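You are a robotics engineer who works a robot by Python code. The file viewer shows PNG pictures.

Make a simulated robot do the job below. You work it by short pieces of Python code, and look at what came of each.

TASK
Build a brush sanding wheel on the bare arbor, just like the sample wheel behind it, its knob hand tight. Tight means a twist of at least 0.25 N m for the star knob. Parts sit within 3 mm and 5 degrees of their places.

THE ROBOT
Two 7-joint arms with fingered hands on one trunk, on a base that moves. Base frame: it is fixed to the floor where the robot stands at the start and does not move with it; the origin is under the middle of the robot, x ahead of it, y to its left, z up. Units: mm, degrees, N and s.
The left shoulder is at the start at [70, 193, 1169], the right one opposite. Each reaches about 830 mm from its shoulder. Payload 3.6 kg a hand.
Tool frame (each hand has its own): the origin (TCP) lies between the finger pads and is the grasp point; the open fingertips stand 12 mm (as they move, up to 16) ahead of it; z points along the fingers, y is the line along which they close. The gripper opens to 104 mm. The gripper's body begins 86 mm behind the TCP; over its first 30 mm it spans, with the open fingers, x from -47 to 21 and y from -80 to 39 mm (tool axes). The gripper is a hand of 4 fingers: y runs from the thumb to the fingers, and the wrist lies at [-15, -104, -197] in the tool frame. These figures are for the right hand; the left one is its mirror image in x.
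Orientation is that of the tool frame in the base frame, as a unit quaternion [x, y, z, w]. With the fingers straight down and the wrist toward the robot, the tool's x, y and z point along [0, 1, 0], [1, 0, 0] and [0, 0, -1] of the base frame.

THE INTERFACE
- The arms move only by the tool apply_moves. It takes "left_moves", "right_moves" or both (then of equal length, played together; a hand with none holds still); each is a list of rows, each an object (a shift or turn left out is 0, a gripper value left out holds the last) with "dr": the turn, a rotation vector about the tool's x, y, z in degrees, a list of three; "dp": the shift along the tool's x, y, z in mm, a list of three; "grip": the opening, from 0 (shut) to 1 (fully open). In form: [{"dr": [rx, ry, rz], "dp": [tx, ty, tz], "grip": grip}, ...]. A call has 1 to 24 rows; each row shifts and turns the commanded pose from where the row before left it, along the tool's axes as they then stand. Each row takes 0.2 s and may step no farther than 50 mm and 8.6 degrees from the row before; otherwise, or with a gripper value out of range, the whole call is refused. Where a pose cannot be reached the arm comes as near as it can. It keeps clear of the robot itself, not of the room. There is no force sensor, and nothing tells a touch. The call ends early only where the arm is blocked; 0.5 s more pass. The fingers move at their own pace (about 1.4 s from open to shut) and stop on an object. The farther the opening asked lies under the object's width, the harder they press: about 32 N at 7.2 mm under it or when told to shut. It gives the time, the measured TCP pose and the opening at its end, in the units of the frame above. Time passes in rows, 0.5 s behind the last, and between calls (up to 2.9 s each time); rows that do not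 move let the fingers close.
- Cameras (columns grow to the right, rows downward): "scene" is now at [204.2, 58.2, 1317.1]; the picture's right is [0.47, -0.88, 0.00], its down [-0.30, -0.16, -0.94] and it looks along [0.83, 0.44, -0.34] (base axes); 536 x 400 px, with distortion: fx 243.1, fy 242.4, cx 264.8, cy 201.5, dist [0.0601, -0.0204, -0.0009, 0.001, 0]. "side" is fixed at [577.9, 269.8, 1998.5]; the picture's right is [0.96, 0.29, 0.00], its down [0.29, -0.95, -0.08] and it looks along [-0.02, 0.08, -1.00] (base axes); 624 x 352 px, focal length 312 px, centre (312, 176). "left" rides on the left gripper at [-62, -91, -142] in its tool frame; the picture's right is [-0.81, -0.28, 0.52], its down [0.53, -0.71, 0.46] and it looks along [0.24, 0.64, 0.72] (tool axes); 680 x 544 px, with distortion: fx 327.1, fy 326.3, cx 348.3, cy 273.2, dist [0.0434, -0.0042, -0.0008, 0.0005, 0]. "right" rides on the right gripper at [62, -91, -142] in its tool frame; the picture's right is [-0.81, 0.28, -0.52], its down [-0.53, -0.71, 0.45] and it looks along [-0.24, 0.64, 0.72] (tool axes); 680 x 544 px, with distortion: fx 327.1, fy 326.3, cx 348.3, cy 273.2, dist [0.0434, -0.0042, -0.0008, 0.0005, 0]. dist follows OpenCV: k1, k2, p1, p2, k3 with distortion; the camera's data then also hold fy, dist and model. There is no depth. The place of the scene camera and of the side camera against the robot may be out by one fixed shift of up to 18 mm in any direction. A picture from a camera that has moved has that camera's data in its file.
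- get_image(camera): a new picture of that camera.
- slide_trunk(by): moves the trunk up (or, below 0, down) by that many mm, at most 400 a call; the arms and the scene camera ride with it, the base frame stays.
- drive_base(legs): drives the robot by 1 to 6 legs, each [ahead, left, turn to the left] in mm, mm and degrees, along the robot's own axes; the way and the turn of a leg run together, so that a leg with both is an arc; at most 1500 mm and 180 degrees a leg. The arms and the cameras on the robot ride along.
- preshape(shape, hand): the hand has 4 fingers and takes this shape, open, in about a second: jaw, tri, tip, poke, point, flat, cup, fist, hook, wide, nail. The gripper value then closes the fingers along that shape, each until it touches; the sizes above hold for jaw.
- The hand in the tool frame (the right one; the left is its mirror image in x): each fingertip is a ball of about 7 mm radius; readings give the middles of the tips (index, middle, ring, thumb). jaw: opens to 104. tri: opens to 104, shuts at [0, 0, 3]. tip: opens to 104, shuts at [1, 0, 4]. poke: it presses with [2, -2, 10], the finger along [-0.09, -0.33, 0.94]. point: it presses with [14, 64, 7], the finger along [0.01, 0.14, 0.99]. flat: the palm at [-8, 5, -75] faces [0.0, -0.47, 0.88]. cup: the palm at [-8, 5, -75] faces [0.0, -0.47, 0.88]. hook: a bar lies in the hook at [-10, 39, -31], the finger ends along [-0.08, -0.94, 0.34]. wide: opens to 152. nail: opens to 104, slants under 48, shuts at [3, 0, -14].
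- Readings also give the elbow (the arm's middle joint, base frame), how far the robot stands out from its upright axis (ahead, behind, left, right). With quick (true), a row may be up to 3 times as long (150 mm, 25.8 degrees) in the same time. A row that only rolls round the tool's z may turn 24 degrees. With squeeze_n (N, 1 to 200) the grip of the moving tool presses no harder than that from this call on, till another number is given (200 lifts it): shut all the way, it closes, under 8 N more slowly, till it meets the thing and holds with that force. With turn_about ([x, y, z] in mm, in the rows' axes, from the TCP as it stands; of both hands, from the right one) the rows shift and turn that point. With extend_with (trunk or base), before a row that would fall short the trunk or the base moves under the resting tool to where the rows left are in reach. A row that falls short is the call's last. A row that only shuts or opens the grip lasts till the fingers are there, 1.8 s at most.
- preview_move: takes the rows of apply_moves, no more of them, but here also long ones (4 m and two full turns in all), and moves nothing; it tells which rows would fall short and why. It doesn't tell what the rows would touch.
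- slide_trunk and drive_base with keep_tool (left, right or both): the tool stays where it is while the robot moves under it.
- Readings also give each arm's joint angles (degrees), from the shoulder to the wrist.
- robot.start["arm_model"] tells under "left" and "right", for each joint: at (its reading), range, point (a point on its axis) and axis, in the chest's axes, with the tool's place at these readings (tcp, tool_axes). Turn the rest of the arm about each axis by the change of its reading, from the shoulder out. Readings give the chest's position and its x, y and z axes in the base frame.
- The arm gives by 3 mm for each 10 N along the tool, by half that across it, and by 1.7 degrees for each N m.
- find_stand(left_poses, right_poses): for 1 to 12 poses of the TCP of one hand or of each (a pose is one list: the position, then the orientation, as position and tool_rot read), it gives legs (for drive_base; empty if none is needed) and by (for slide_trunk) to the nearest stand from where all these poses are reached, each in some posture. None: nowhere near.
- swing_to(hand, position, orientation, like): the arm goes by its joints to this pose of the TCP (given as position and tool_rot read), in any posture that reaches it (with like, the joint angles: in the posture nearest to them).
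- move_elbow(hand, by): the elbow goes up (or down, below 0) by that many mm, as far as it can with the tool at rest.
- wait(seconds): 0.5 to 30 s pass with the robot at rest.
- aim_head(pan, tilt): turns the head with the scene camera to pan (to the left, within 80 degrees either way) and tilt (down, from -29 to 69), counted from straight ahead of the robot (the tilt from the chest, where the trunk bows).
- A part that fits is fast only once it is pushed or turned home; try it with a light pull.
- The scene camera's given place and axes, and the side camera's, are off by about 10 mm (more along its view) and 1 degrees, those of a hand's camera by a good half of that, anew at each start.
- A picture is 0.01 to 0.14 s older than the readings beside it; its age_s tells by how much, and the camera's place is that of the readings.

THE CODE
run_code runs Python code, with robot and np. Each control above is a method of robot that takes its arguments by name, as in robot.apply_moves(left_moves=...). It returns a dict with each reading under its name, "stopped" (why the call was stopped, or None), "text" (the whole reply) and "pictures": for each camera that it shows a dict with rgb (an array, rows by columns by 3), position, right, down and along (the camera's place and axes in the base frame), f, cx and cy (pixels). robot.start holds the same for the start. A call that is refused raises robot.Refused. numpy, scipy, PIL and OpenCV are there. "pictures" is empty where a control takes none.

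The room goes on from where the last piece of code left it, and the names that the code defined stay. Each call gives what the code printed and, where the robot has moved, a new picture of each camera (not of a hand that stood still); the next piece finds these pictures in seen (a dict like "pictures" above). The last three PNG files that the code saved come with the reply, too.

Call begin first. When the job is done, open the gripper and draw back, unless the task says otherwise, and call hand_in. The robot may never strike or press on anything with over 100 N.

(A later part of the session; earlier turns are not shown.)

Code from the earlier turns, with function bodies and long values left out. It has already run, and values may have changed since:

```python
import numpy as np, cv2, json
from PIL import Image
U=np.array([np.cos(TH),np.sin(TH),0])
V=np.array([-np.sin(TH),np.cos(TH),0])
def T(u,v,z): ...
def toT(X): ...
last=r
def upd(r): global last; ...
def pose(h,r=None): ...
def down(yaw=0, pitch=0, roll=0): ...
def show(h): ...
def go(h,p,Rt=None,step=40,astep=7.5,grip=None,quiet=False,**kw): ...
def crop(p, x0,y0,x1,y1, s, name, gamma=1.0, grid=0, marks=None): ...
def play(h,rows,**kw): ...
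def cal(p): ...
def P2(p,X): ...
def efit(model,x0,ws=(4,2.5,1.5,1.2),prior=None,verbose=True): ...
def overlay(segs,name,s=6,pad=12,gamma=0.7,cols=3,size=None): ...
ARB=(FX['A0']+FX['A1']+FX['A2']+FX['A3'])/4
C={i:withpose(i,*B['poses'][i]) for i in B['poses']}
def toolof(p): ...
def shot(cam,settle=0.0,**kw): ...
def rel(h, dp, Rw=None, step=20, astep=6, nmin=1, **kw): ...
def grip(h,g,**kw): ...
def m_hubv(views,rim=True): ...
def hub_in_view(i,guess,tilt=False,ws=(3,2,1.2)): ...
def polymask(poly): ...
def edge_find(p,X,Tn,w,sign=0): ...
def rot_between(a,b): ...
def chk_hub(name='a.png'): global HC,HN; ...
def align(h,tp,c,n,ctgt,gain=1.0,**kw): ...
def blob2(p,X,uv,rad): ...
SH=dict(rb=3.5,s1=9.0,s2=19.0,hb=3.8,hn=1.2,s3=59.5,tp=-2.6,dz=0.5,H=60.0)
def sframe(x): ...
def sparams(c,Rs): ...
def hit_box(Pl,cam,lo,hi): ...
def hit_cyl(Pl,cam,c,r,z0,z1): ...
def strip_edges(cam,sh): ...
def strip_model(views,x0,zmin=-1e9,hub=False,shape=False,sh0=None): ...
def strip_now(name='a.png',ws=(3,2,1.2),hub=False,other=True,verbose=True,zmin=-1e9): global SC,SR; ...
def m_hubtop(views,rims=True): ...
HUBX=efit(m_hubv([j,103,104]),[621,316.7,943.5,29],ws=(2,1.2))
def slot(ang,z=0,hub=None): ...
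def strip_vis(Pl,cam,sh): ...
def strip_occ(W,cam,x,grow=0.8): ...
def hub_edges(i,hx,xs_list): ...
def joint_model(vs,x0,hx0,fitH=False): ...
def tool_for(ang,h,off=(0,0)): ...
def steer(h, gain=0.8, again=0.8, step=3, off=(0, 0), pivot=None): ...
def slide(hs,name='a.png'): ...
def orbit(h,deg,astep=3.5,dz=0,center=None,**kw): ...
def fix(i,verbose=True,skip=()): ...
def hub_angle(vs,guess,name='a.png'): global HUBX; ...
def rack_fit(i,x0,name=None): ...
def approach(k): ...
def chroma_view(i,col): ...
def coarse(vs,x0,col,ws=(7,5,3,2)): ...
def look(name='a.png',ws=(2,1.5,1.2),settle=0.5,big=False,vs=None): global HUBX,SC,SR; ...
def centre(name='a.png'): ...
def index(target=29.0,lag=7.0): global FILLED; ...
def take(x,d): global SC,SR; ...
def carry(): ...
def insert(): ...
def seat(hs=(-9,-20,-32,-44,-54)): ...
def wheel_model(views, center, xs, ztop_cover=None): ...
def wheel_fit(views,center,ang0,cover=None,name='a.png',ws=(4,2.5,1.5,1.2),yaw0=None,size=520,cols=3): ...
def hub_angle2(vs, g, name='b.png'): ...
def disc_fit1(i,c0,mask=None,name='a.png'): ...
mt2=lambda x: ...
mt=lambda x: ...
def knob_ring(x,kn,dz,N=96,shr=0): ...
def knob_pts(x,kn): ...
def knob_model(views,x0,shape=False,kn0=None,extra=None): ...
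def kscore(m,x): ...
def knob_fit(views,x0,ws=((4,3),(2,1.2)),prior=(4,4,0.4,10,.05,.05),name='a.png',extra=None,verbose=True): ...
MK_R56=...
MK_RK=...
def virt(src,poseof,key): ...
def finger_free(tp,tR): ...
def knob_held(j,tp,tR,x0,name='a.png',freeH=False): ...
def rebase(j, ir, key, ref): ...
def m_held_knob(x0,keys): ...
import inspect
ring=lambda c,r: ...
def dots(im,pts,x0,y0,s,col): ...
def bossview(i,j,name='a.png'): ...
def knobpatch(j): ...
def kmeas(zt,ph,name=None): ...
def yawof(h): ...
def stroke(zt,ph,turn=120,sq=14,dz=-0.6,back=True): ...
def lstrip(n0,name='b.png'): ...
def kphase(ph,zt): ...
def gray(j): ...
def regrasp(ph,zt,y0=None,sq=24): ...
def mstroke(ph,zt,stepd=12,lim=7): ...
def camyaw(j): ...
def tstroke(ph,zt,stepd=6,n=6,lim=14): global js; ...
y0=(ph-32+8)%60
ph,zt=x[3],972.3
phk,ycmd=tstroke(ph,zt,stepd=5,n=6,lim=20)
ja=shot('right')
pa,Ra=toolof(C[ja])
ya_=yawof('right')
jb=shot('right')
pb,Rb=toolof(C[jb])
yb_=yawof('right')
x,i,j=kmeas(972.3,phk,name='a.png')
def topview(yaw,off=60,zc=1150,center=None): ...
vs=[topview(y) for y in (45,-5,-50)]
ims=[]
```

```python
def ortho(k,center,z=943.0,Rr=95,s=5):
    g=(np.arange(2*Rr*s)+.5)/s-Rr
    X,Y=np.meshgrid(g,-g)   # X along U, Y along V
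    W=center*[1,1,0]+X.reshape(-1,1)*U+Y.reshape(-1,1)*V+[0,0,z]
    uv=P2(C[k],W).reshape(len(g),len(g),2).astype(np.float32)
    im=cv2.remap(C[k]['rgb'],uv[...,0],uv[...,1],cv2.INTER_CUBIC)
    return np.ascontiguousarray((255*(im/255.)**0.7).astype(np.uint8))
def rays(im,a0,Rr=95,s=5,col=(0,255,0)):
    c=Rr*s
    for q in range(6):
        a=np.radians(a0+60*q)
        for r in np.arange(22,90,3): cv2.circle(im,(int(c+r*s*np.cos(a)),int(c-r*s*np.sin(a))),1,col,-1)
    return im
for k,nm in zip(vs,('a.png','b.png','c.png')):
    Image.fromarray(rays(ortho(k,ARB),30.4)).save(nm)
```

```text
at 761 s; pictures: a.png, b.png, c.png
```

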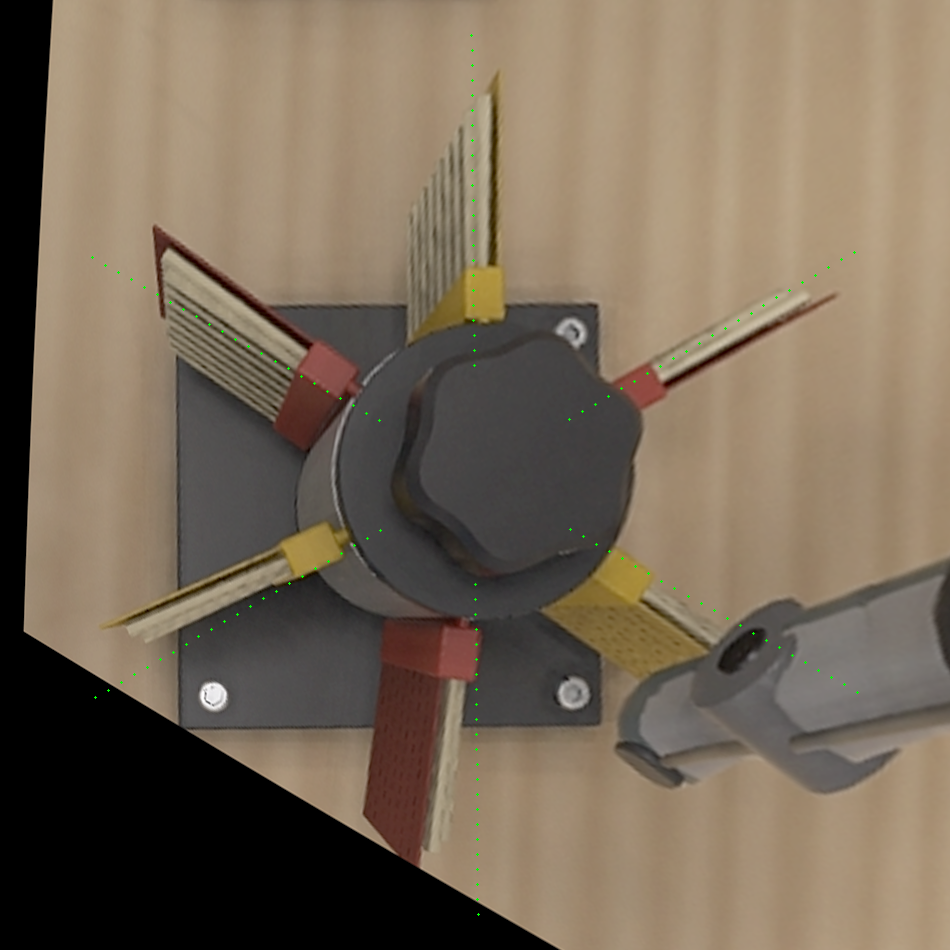

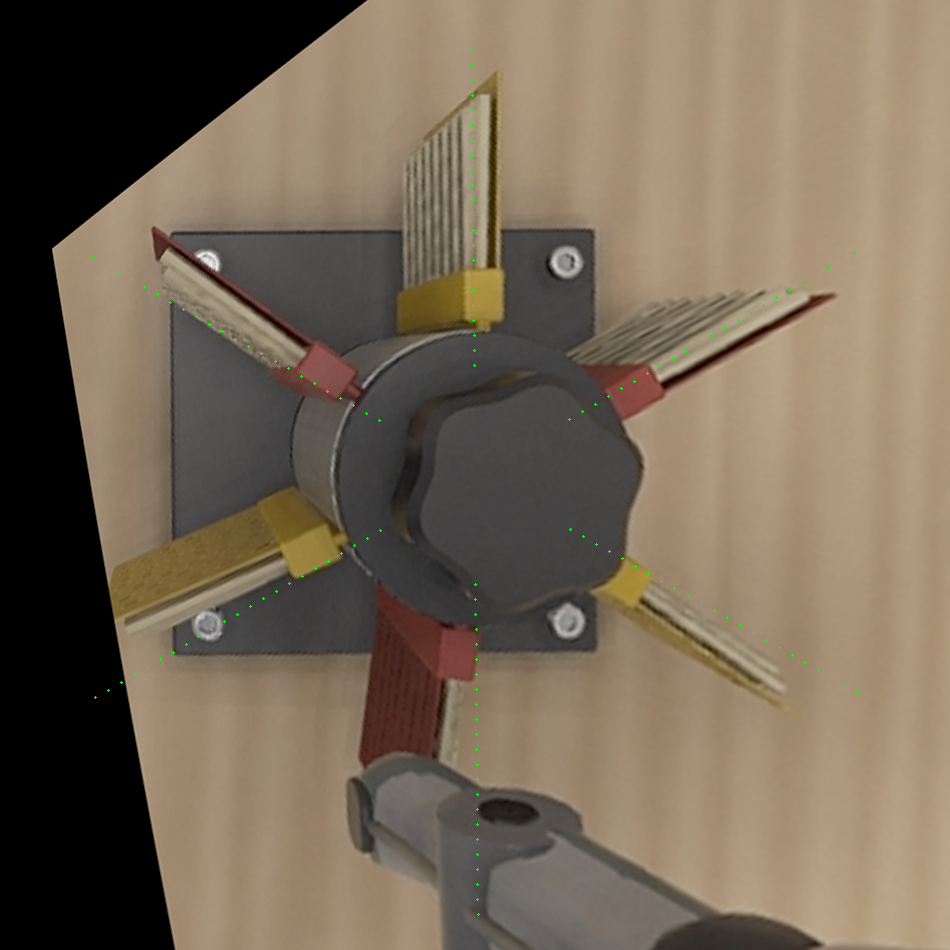

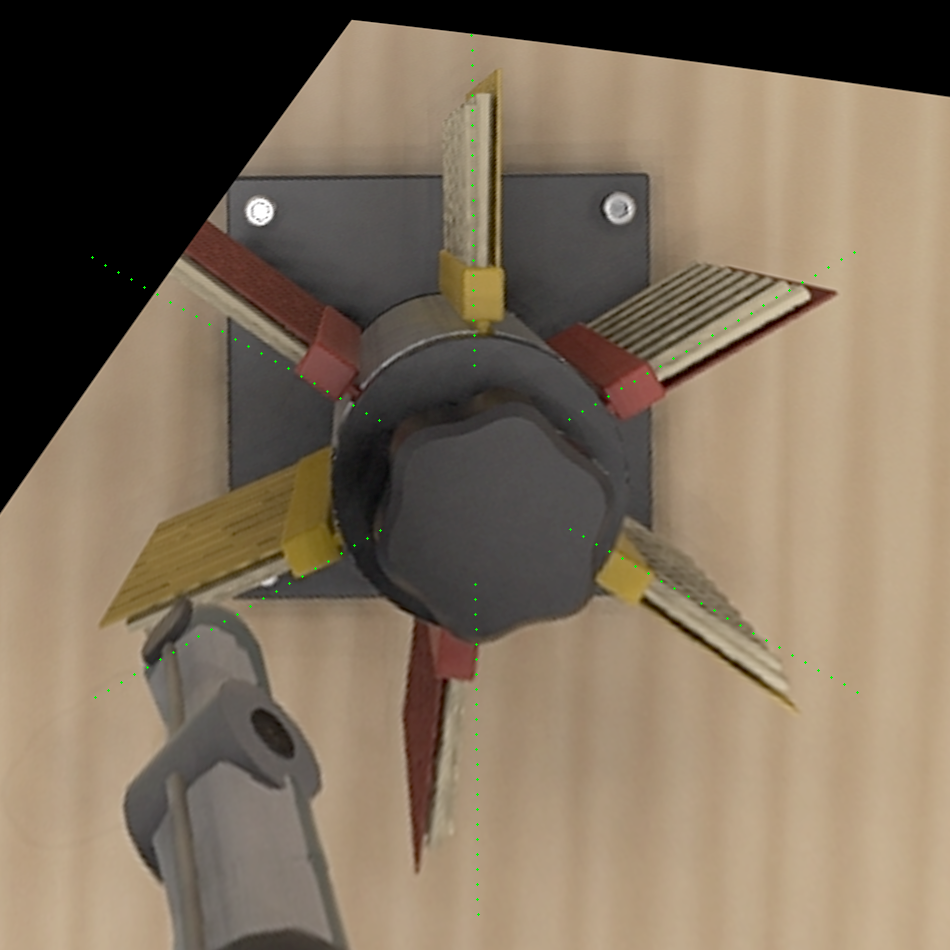

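```python
xs=wheel_fit(vs,ARB,25.4,cover=948.5,name='a.png',yaw0=[3.9,4,-1.6,-2,-2.6,0],ws=(2.5,2,1.5,1.2))
```

```text
0 root angle 26.1 r 28.8 direction 31.9 tip angle 29.8 top z 943.5 tilt [0.19 1.17]
1 root angle 86.6 r 28.9 direction 89.2 tip angle 88.3 top z 943.3 tilt [0.08 1.1 ]
2 root angle 145.7 r 29.6 direction 142.7 tip angle 143.8 top z 944.4 tilt [-0.4   0.63]
3 root angle 204.9 r 29.1 direction 203.7 tip angle 204.1 top z 944.0 tilt [-0.22  1.1 ]
4 root angle 264.8 r 28.6 direction 262.8 tip angle 263.5 top z 943.2 tilt [-0.6   1.57]
5 root angle 326.9 r 29.1 direction 324.7 tip angle 325.5 top z 941.4 tilt [-1.12  2.49]
at 761 s; pictures: a.png
```

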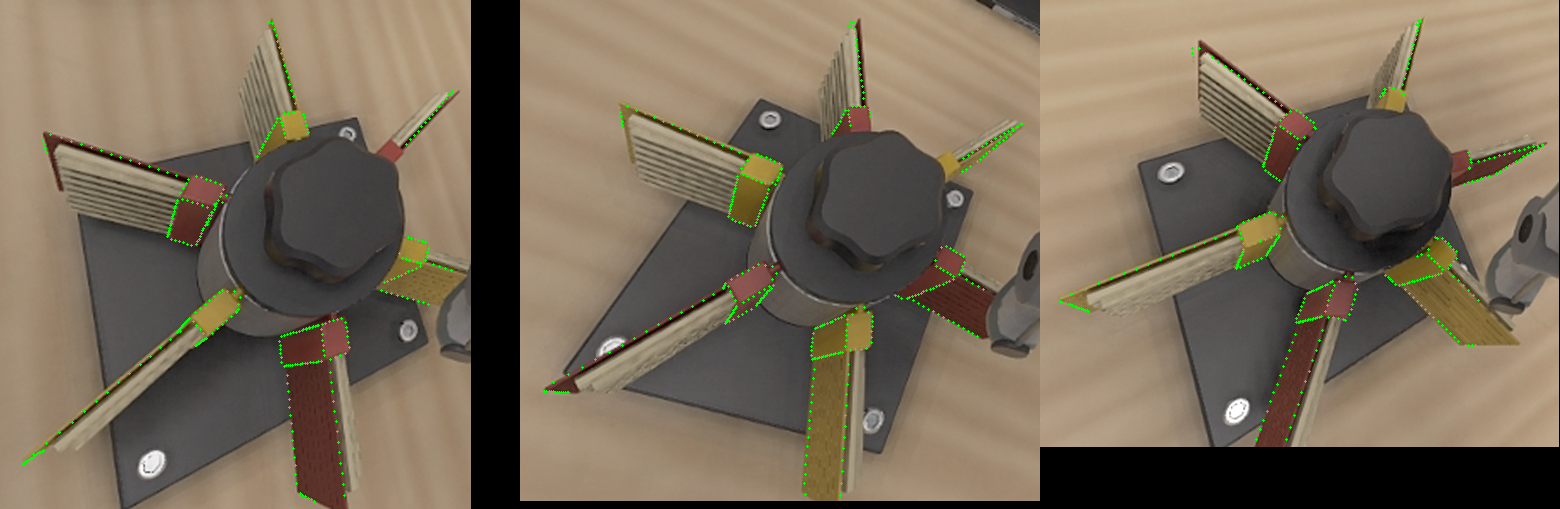

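```python
go('left',T(667,548,965),step=20,quiet=True)
play('right',[{'grip':0.58}])
go('right',ARB+[0,0,1005],down(-21),step=20,quiet=True)
ph=-1482.7
x=regrasp(ph,972.4,y0=-21,sq=32); ph=x[3]
def loosen(ph,n,stepd=12):
    ya=yawof('right'); x,sc,j=kphase(ph,972.3); d0=x[3]-ya; ycmd=ya; phk=x[3]
    for k in range(n):
        if ycmd+stepd>58.5: break
        orbit('right',stepd,astep=3,dz=0.05,center=pose('right')[0]*[1,1,0]); ycmd+=stepd
        y=yawof('right'); x,sc,j=kphase(phk+stepd*(0.3 if k==0 else 0.9),972.3); phk=x[3]
        print('cmd %.1f lag %.2f knob %.1f slip %.1f sc %.2f gap %.1f'%(ycmd,y-ycmd,x[3],x[3]-y-d0,sc,last['right_finger_gap']))
        if abs(x[3]-y-d0)>24: break
    return phk
phk=loosen(ph,6,13)
play('right',[{'grip':0.58}])
x,i,j=kmeas(972.6,phk,name='a.png'); Image.fromarray(rays(ortho(j,ARB),30.4)).save('b.png')
```

```text
knob [  621.18   317.2    973.1  -1482.37] score 0.72
   tool [620.32 318.24 967.25] corr [ 1.1  -1.37  1.34]
   gap 29.4 [[9.7, 21.7, 4.1], [-7.9, 21.2, 4.1], [-25.4, -6.6, -60.2], [0.8, -24.2, 2.7]]
cmd -8.3 lag -0.51 knob -1481.9 slip -11.3 sc 0.72 gap 25.4
cmd 4.7 lag -0.30 knob -1466.0 slip -8.5 sc 0.79 gap 24.5
cmd 17.7 lag -0.64 knob -1443.7 slip 1.1 sc 0.96 gap 24.4
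cmd 30.7 lag -0.05 knob -1433.4 slip -2.2 sc 0.90 gap 24.4
cmd 43.7 lag -0.07 knob -1421.5 slip -3.3 sc 0.94 gap 24.7
cmd 56.7 lag -0.06 knob -1408.7 slip -3.5 sc 0.91 gap 24.5
  knob [  621.02   316.79   973.15 -1409.27] score 0.73
at 778 s; pictures: scene, right, left, side, a.png, b.png
```

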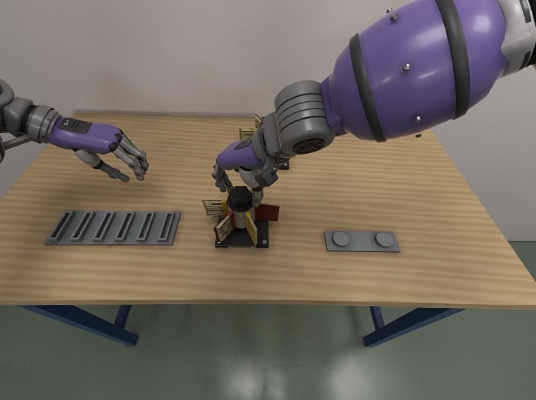

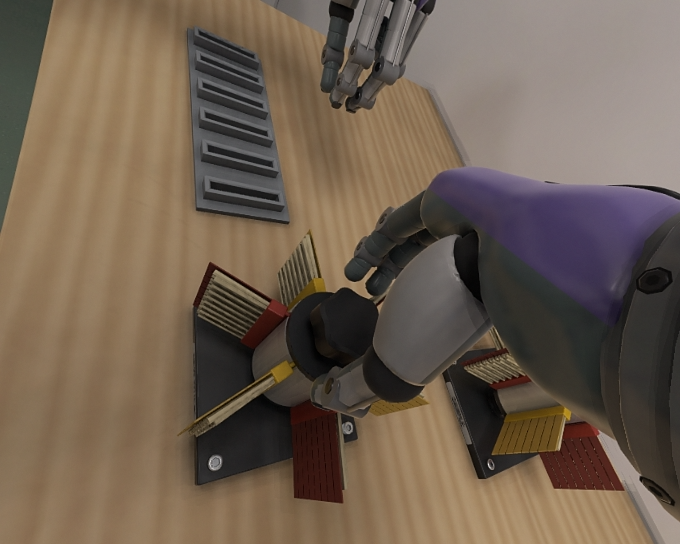

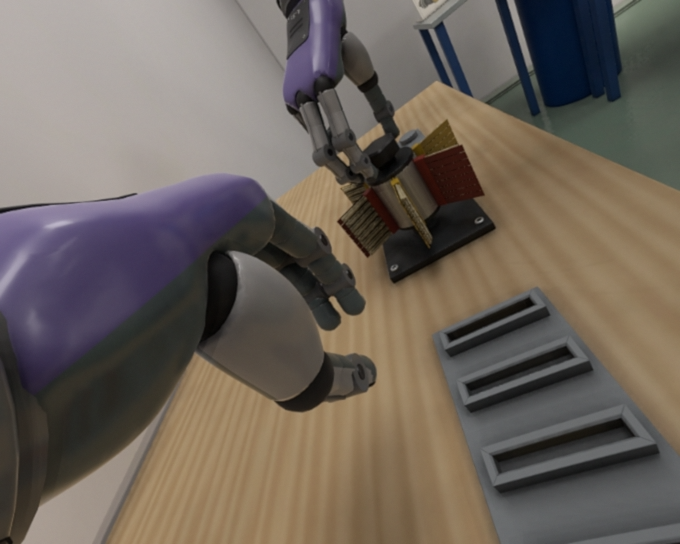

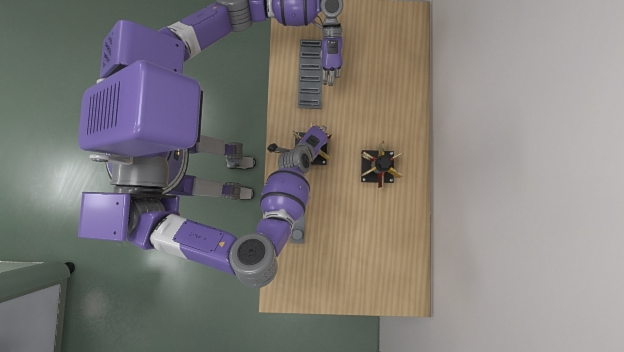

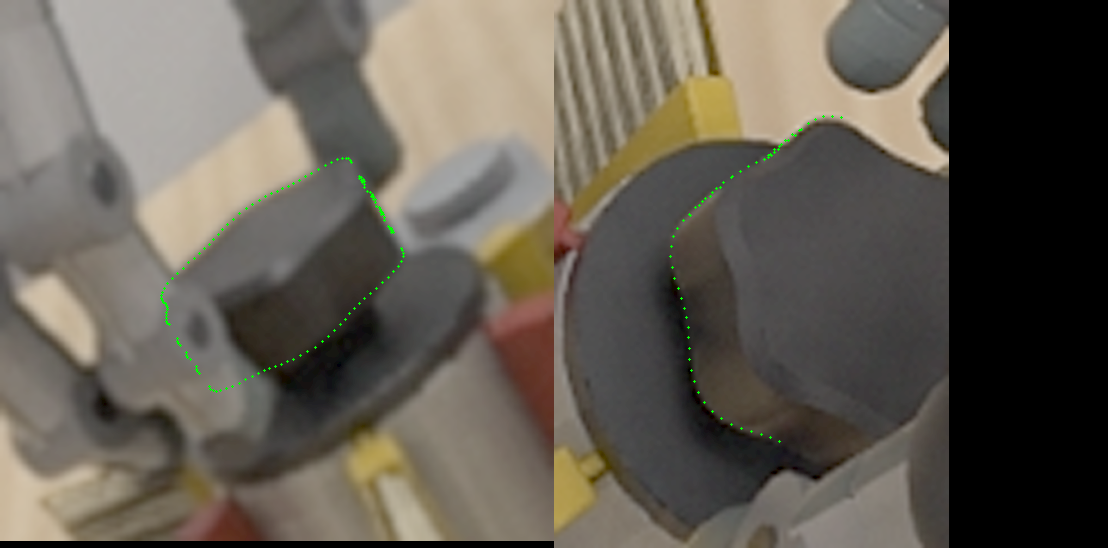

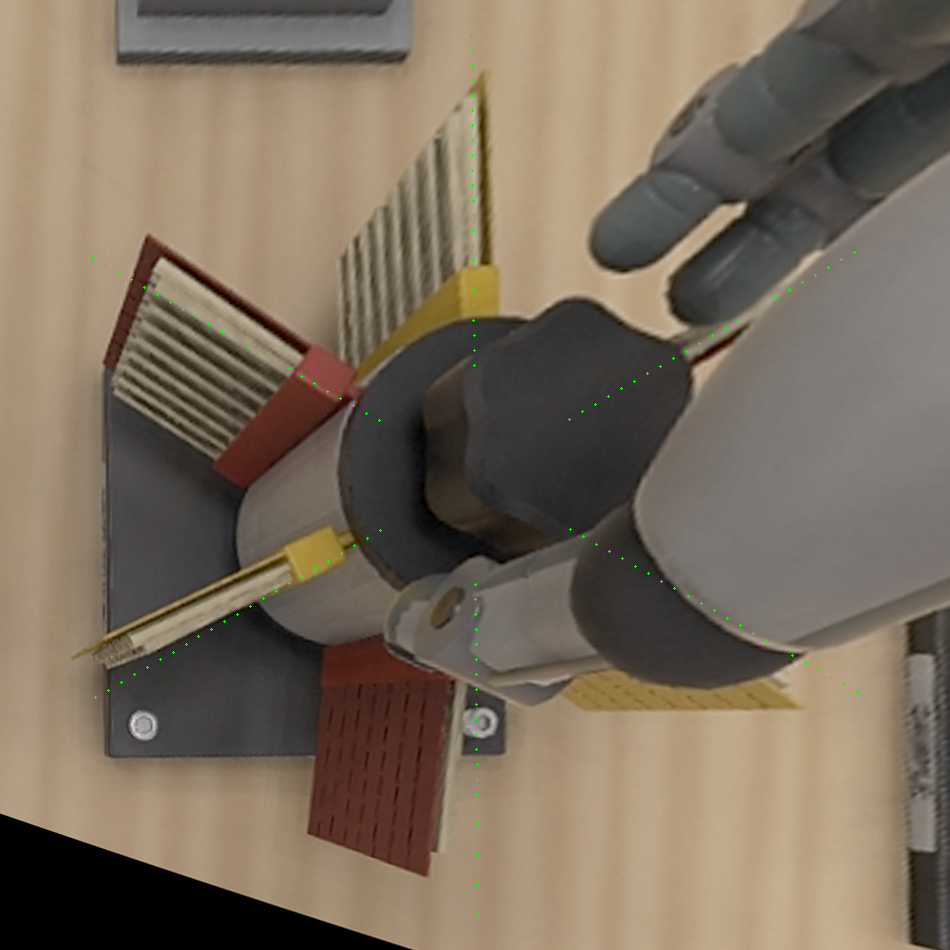

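```python
x=regrasp(x[3],972.8,y0=-4,sq=24); ph=x[3]
phk=loosen(ph,4,12)
play('right',[{'grip':0.58}])
x,i,j=kmeas(972.8,phk,name=None); phK=x[3]
rel('right',[0,0,45],step=15); play('right',[{'grip':1.0}])
vs=[topview(y) for y in (45,-5)]
xs=wheel_fit(vs,ARB,27.5,cover=948.5,name='a.png',yaw0=[3.9,4,-1.6,-2,-2.6,0],ws=(2.5,2,1.5,1.2))
Image.fromarray(rays(ortho(vs[1],ARB),30.4)).save('b.png')
```

```text
knob [  620.63   316.89   973.3  -1409.03] score 0.81
   tool [619.67 315.34 966.31] corr [0.96 1.59 2.5 ]
   gap 30.2 [[9.1, 21.3, 4.0], [-8.7, 22.9, 4.2], [-24.7, -7.3, -60.3], [1.0, -23.5, 2.9]]
cmd 8.3 lag -0.51 knob -1403.4 slip -5.3 sc 0.67 gap 28.9
cmd 20.3 lag -0.22 knob -1385.5 slip 0.3 sc 0.89 gap 28.7
cmd 32.3 lag -0.42 knob -1373.0 slip 1.0 sc 0.81 gap 28.2
cmd 44.3 lag -0.10 knob -1360.2 slip 1.5 sc 0.88 gap 28.5
  knob [  621.06   316.8    972.81 -1360.87] score 0.74
fix 506 right ['A2', 'A3', 'S3'] [-0.25 -0.25 -0.1  -0.04 -0.01 -0.08] res 0.11
fix 507 right ['A0', 'A1', 'A2', 'S0'] [ 0.25 -0.49 -0.59 -0.05 -0.06 -0.07] res 0.12
0 root angle 28.1 r 28.8 direction 34.0 tip angle 31.9 top z 944.5 tilt [-0.64  0.59]
1 root angle 88.6 r 29.0 direction 91.3 tip angle 90.3 top z 943.1 tilt [0.01 1.09]
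2 root angle 146.9 r 28.9 direction 145.8 tip angle 146.2 top z 943.7 tilt [0.16 1.44]
3 root angle 207.0 r 29.1 direction 205.5 tip angle 206.0 top z 944.0 tilt [-0.23  0.96]
4 root angle 266.7 r 28.6 direction 264.5 tip angle 265.3 top z 943.1 tilt [-0.76  1.57]
5 root angle 329.2 r 29.6 direction 327.7 tip angle 328.2 top z 938.8 tilt [-1.45  3.21]
at 800 s; pictures: scene, right, side, a.png, b.png
```

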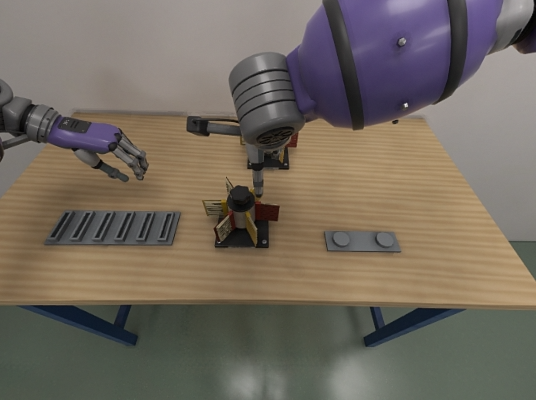

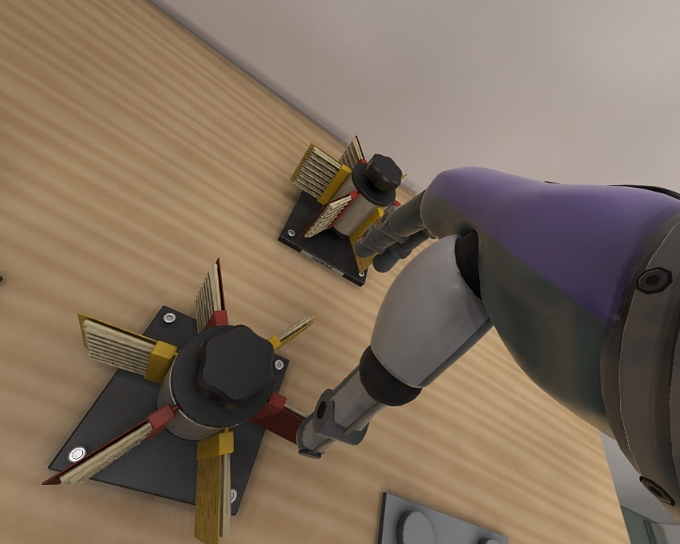

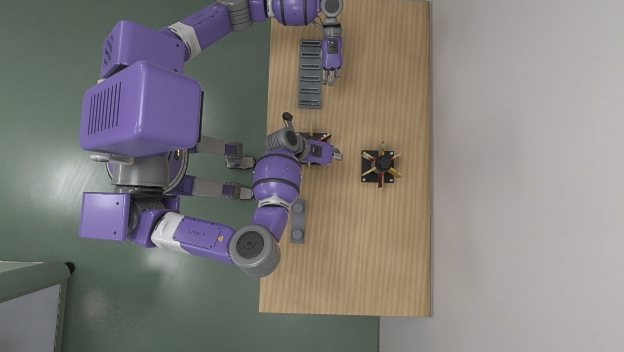

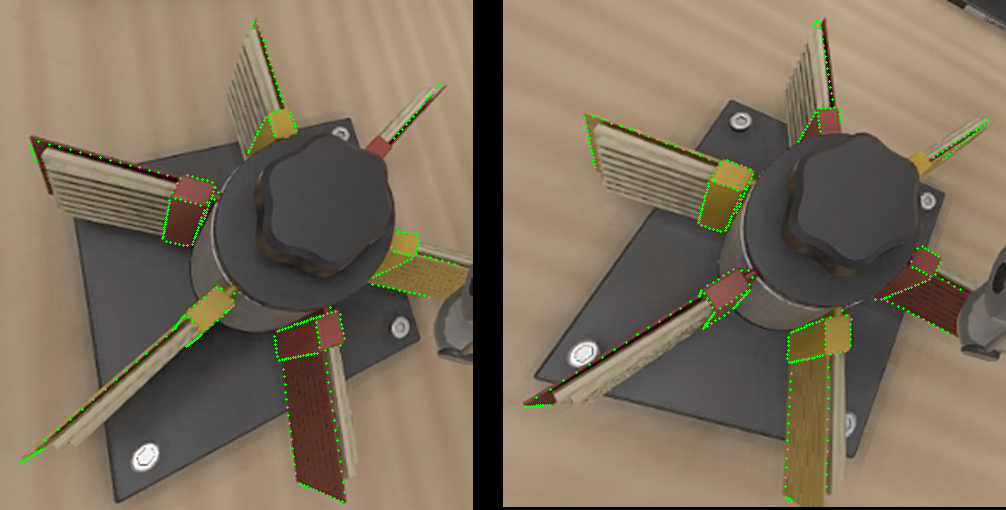

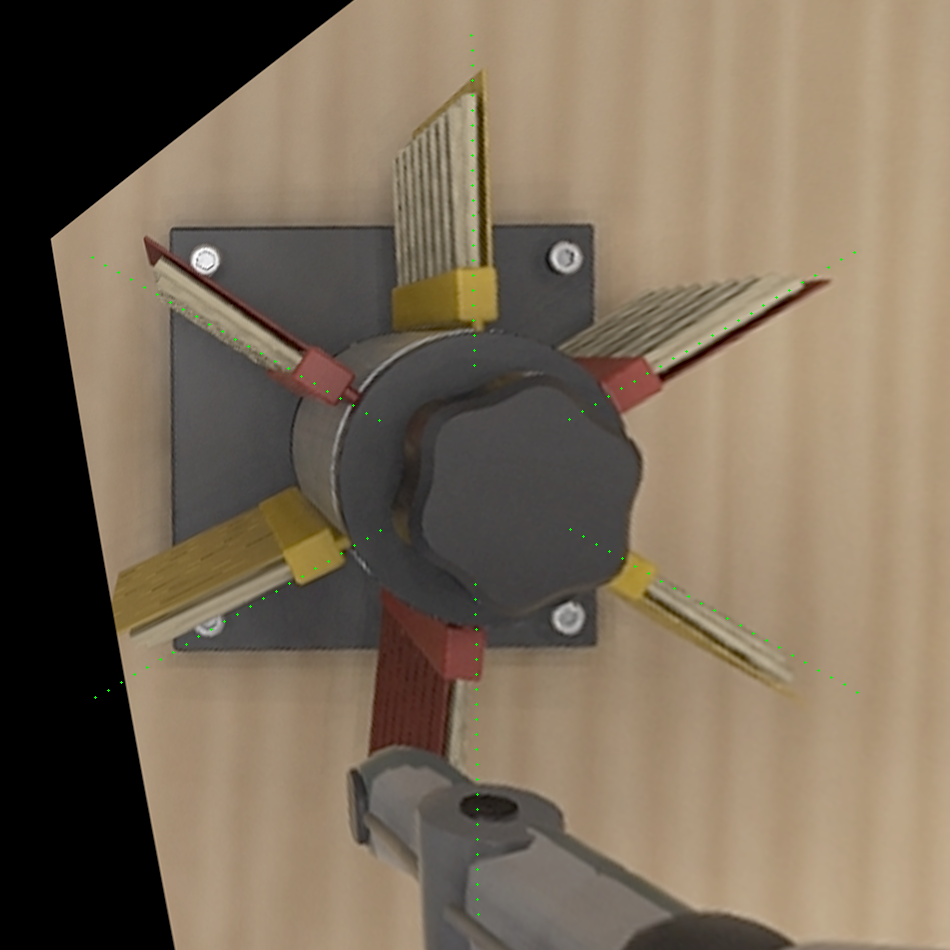

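```python
def xs_of(x,center):
    cu,cv_=toT(center)[:2]
    return np.array([[cu+x[7]+21.1*np.cos(np.radians(x[0]+60*k)),cv_+x[8]+21.1*np.sin(np.radians(x[0]+60*k)),943.3,x[0]+60*k+x[1+k],0,1.1] for k in range(6)])
def wfit(views,h0,y0,center=None,name='a.png',ws=((3,2),(1.5,1.2)),size=520):
    center=ARB if center is None else center
    x=np.r_[h0,y0,0,0]
    for w in ws:
        ms=wheel_model(views,center,xs_of(x,center),948.5)
        def m(x):
            X=xs_of(x,center); return sum([ms[k](X[k]) for k in range(6)],[])
        x=efit(m,x,ws=w,prior=[6]+[6]*6+[.5,.5],verbose=False)
    X=xs_of(x,center); cnt=[sum(len(s[1]) for s in ms[k](X[k])) for k in range(6)]
    print('hub %.1f'%x[0],'play',x[1:7].round(1),'off',x[7:].round(2),'n',cnt,'score %.2f'%kscore(m,x))
    if name: overlay(m(x),name,size=size,cols=3)
    return x
W=wfit(vs,27.7,[4,3.7,-2,-2,-2.8,0])
upd(robot.preshape(shape='tip',hand='right'))
grip('right',0.25,squeeze_n=5)
def pol(r,a,z): return ARB+r*(np.cos(np.radians(a))*U+np.sin(np.radians(a))*V)+[0,0,z]
go('right',pol(62,90,1000),down(0),step=20)
go('right',pol(62,90,962),down(0),step=10)
j=shot('right'); i=shot('left'); print(toT(toolof(C[j])[0]), toT(pol(62,90,962)))
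Image.fromarray(rays(ortho(j,ARB),30.4)).save('b.png')
```

```text
hub 27.7 play [ 5.5  3.9 -1.8 -2.2 -3.8  1.1] off [0.12 0.05] n [55, 129, 167, 179, 147, 61] score 0.55
  gap 25.3 [[-0.3, 18.8, 4.1], [-8.1, -4.1, -46.7], [-25.4, -6.6, -55.1], [0.0, -20.5, 3.4]]
right T [623.01 377.17 997.3 ] yaw 0.1 z [-0.0, -0.003, -1.0] gap 25.1 q [122.2, -1.1, -113.8, 100.8, -118.7, 73.7, -69.0] t 807.0
   err [ 1.99 -1.45 -2.7 ] 0.18 deg
right T [619.21 379.97 961.8 ] yaw 0.1 z [0.0, 0.0, -1.0] gap 25.1 q [115.5, -1.6, -114.1, 99.1, -124.7, 75.1, -68.1] t 808.1
   err [-1.8   1.35 -0.2 ] 0.07 deg
fix 508 right ['A0'] [-0.29 -0.33 -0.01 -0.04  0.03 -0.02] res 0.02
fix 509 left ['A1'] [-0.36 -0.01 -0.25  0.03  0.05 -0.05] res 0.04
[619.23 379.16 961.82] [621.01 378.63 962.  ]
at 808 s; pictures: scene, right, side, a.png, b.png
```

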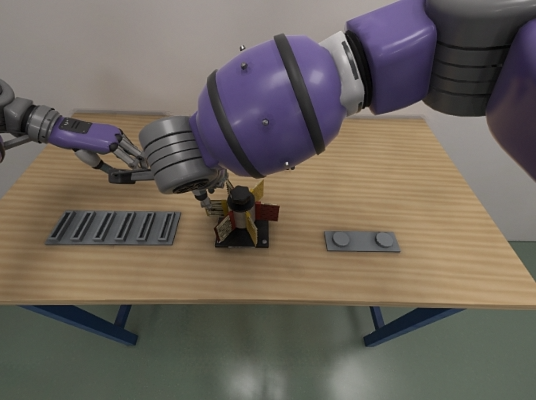

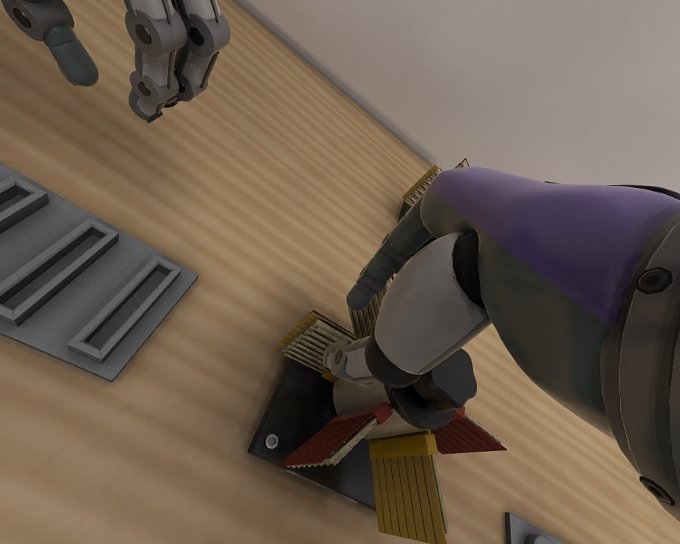

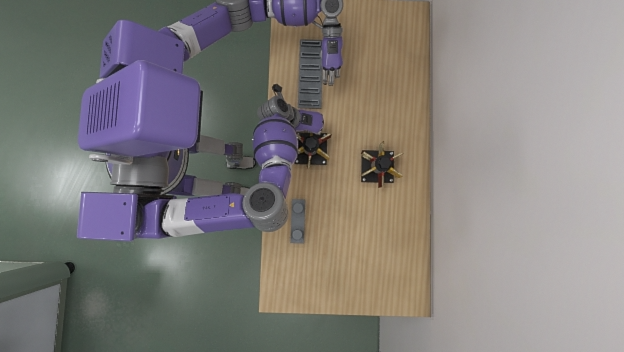

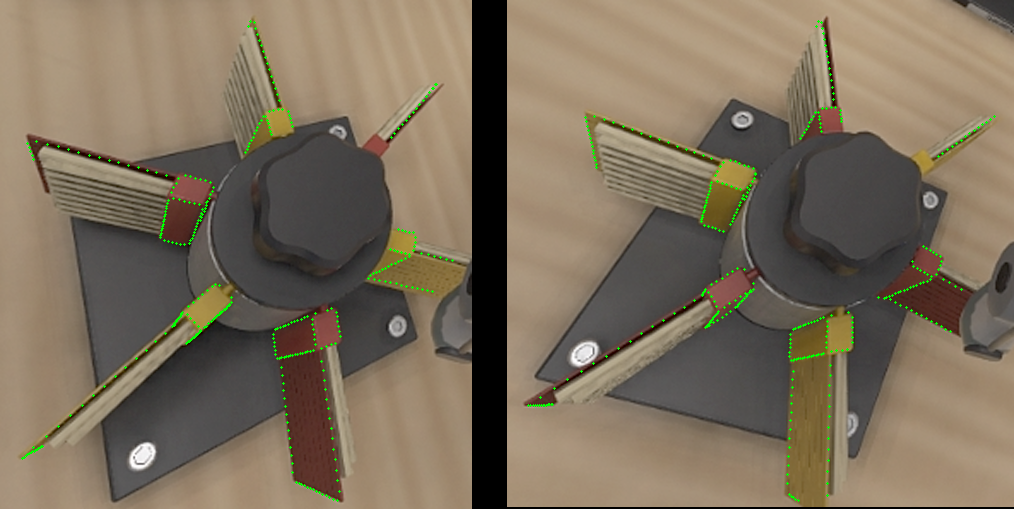

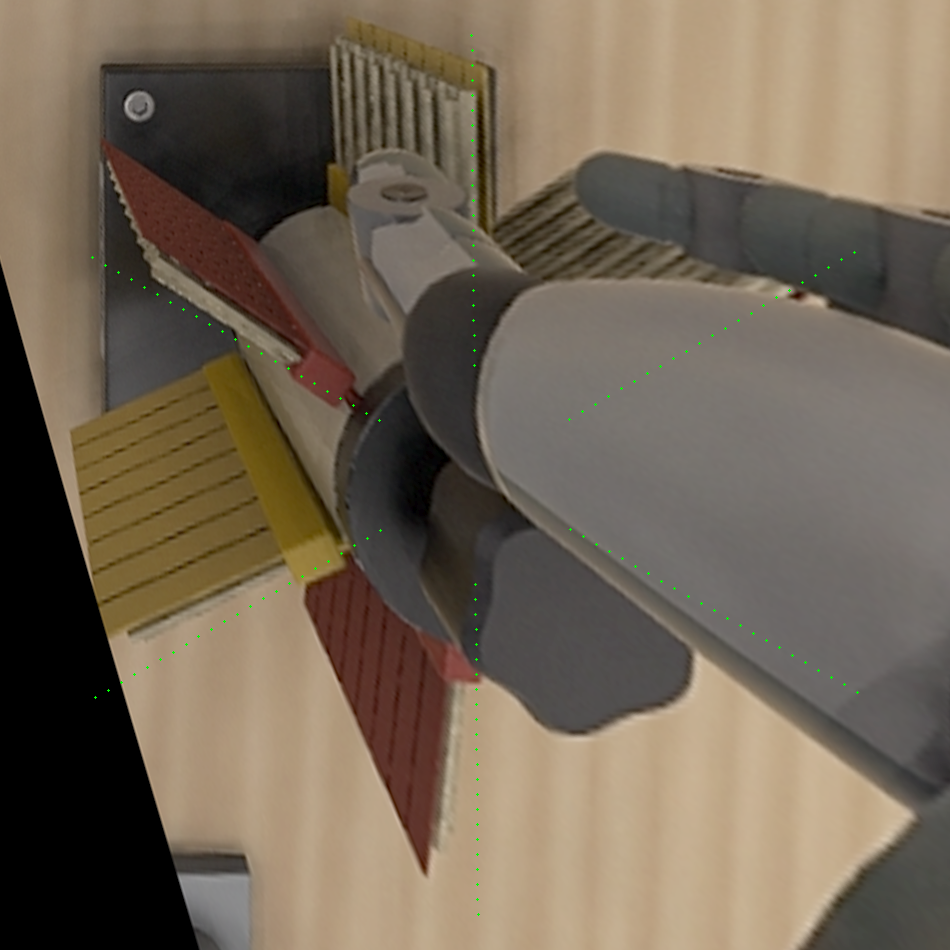

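```python
rel('right',[0,0,-22],step=5); show('right')
j=shot('right'); i=shot('left'); print(toT(toolof(C[j])[0]))
MK_T=np.maximum(MK_R56,MK_RK).copy()
cv2.fillPoly(MK_T,[np.array([(342,300),(385,228),(430,190),(440,240),(385,300),(360,315)],np.int32)],1)
def here(W,name='a.png',dh=0):
    j=shot('right',verbose=False); C[j]['mask']=MK_T
    print('tool',toT(toolof(C[j])[0]),C[j]['used'])
    return wfit([j],W[0]+dh,W[1:7],name=name,size=700),j
W1,j=here(W,None)
crop(C[i],300,60,500,260,4,'c.png',gamma=0.6)
rel('right',-U*10,step=1.5)
W2,j=here(W,'a.png',1.5); Image.fromarray(rays(ortho(j,ARB),30.4)).save('b.png')
```

```text
right T [619.4  379.51 941.2 ] yaw 0.1 z [-0.0, -0.003, -1.0] gap 25.1 q [110.2, -1.2, -113.1, 97.3, -129.1, 76.5, -69.4] t 809.5
fix 510 right ['A0'] [-0.37  0.36 -0.2   0.04  0.04  0.  ] res 0.02
fix 511 left ['A1'] [-0.18  0.14 -0.32  0.05  0.04 -0.01] res 0.02
[620.03 379.48 941.77]
tool [620.03 379.49 941.77] ['A0']
hub 20.3 play [ 5.5 10.3  6.6 -2.2 -3.8  1.1] off [-2.59  0.6 ] n [0, 25, 11, 0, 0, 0] score 0.72
tool [609.43 379.53 942.  ] ['A0']
hub 28.0 play [ 5.5  4.7 -0.4 -2.2 -3.8  1.1] off [-0.55  0.47] n [0, 17, 3, 0, 0, 0] score 0.80
at 811 s; pictures: scene, right, side, c.png, a.png, b.png
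```

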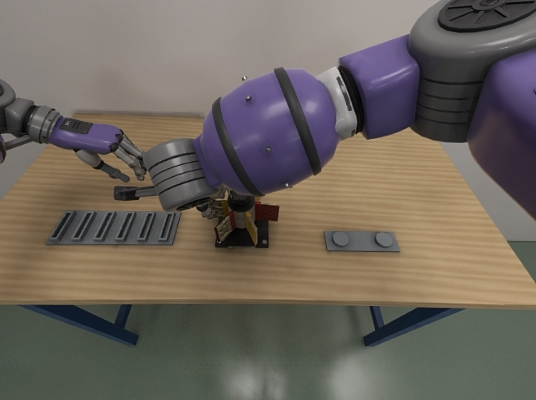

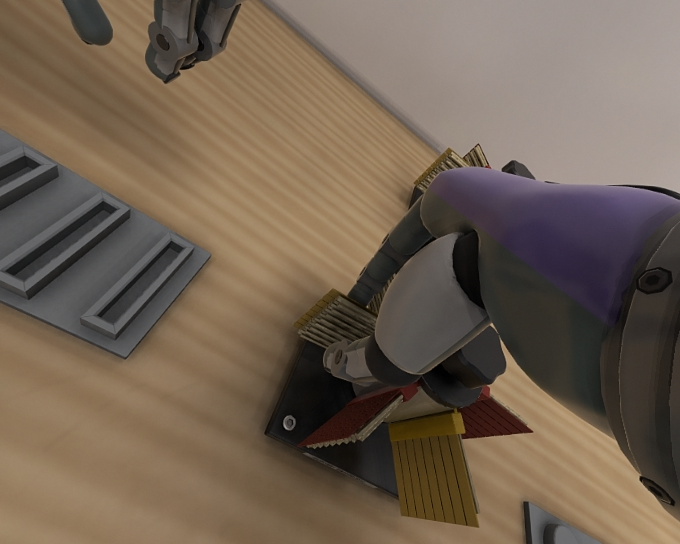

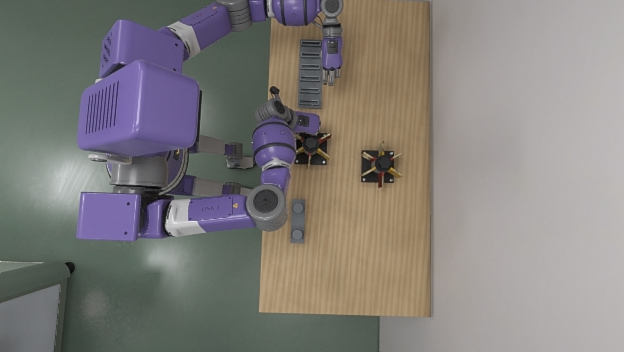

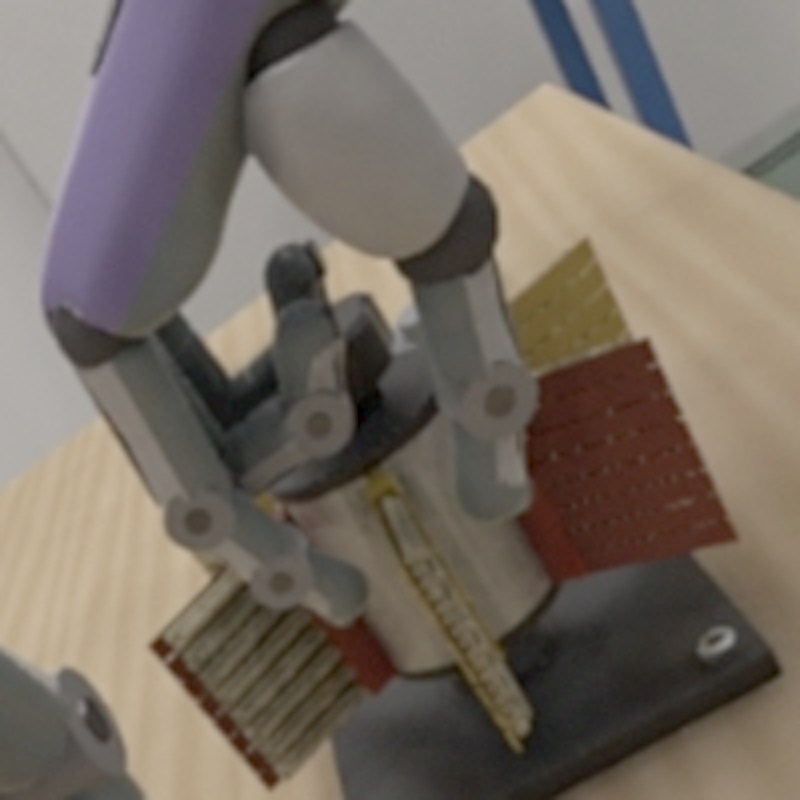

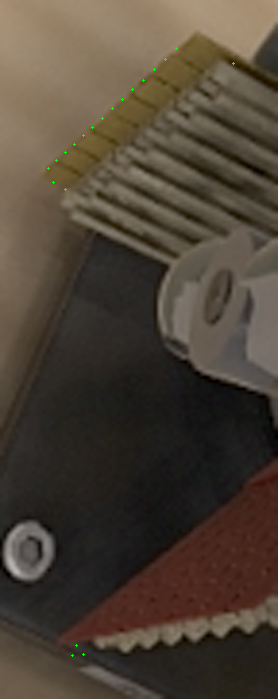

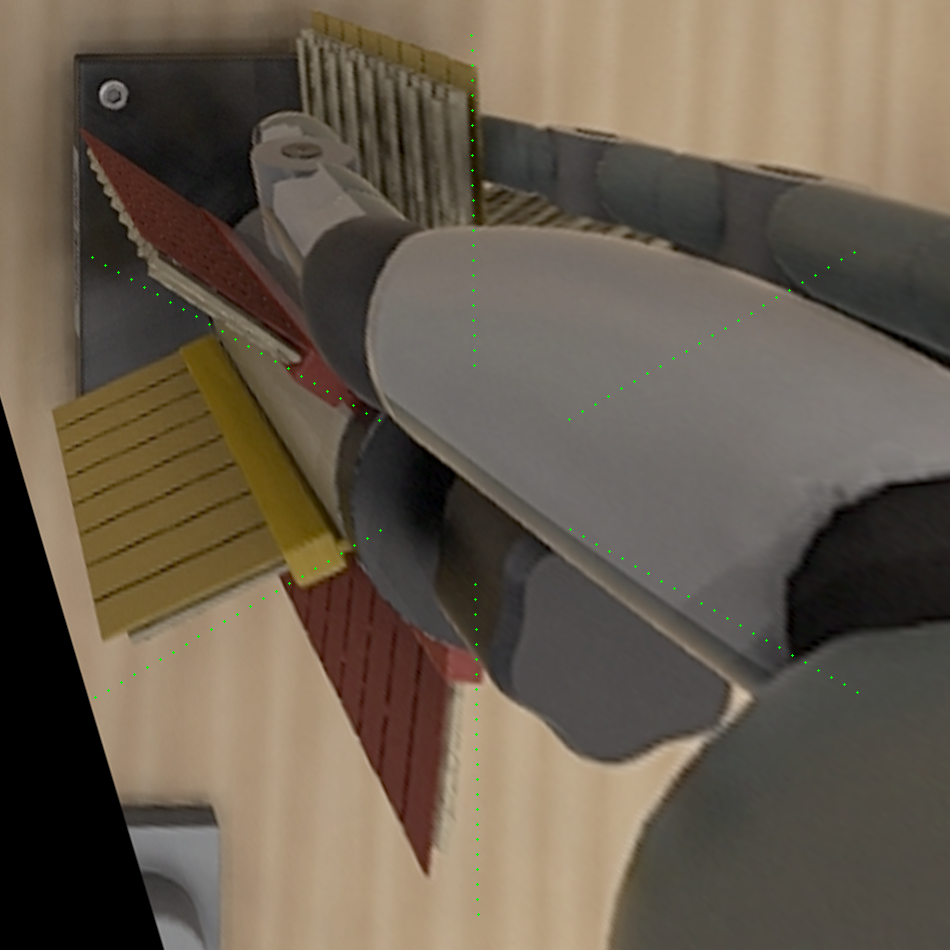

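```python
orbit('right',5.7,astep=1.0); show('right')
j=shot('right'); print(toT(toolof(C[j])[0])); Image.fromarray(rays(ortho(j,ARB),30.4)).save('b.png')
```

```text
right T [603.98 378.13 941.5 ] yaw 5.9 z [-0.001, 0.007, -1.0] gap 28.0 q [110.9, 0.8, -113.9, 102.4, -131.6, 74.3, -70.5] t 812.8
fix 514 right ['A0'] [-0.64  0.08 -0.25  0.01  0.07 -0.01] res 0.02
[604.44 377.94 940.89]
at 813 s; pictures: scene, right, side, b.png
```

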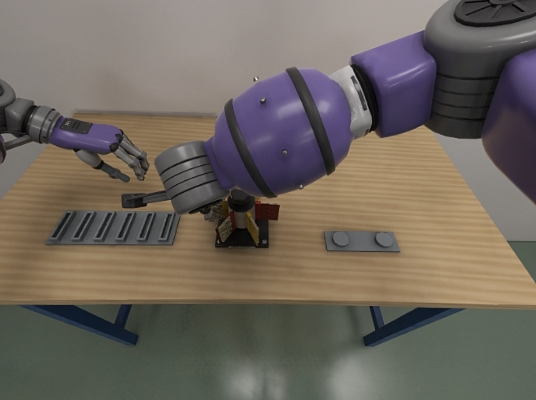

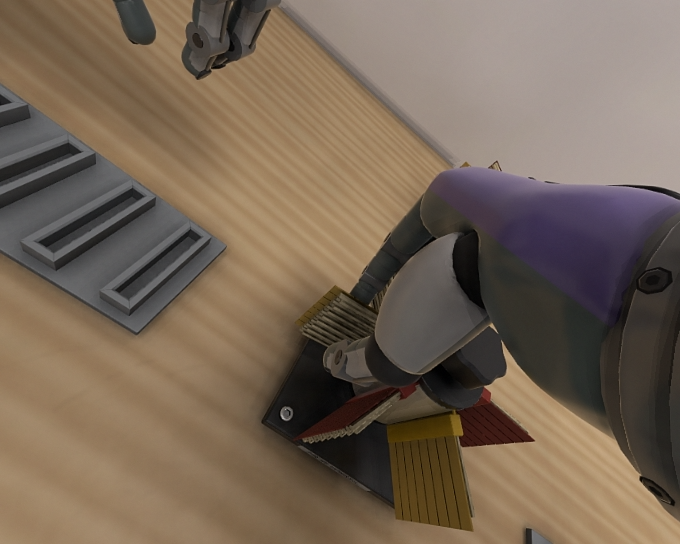

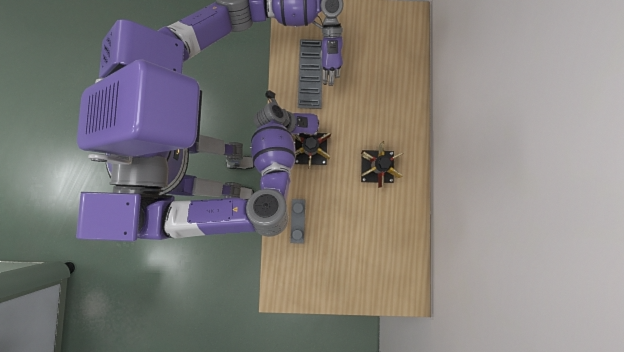

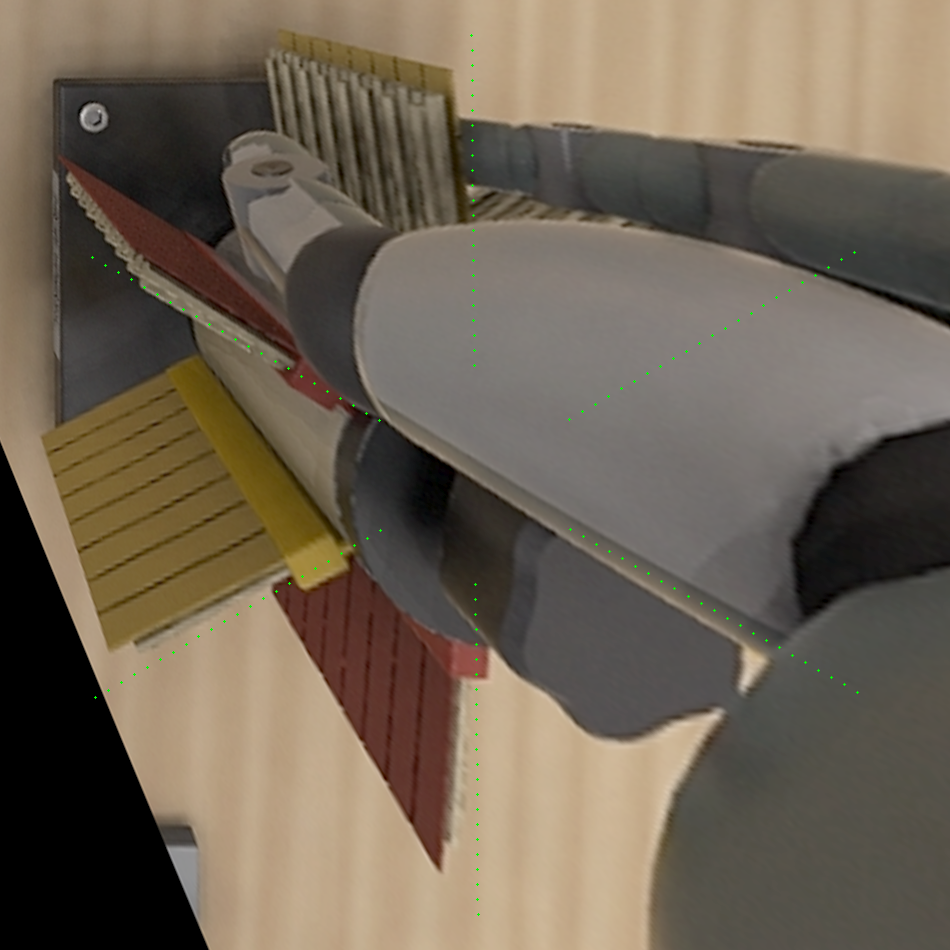

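```python
print(last['right_fingertips'], last['right_finger_gap'])
i=shot('left'); crop(C[i],300,60,500,260,5,'c.png',gamma=0.6)
upd(robot.wait(seconds=1.5)); print(last['right_fingertips'], last['right_finger_gap'])
j=shot('right'); print(toT(toolof(C[j])[0])); Image.fromarray(rays(ortho(j,ARB),30.4)).save('b.png')
```

```text
[[0.4, 21.0, 4.6], [-9.1, -4.1, -46.6], [-25.4, -6.6, -55.1], [0.6, -21.6, 3.3]] 28.0
fix 515 left ['A0'] [ 0.28  0.11 -0.09  0.02 -0.02  0.04] res 0.02
[[-0.4, 19.9, 4.3], [-9.1, -4.1, -46.6], [-25.4, -6.6, -55.1], [0.6, -21.6, 3.3]] 26.2
fix 516 right ['A0'] [-0.72  0.01 -0.26  0.01  0.08 -0.01] res 0.02
[604.51 377.78 941.21]
at 814 s; pictures: scene, side, c.png, b.png
```

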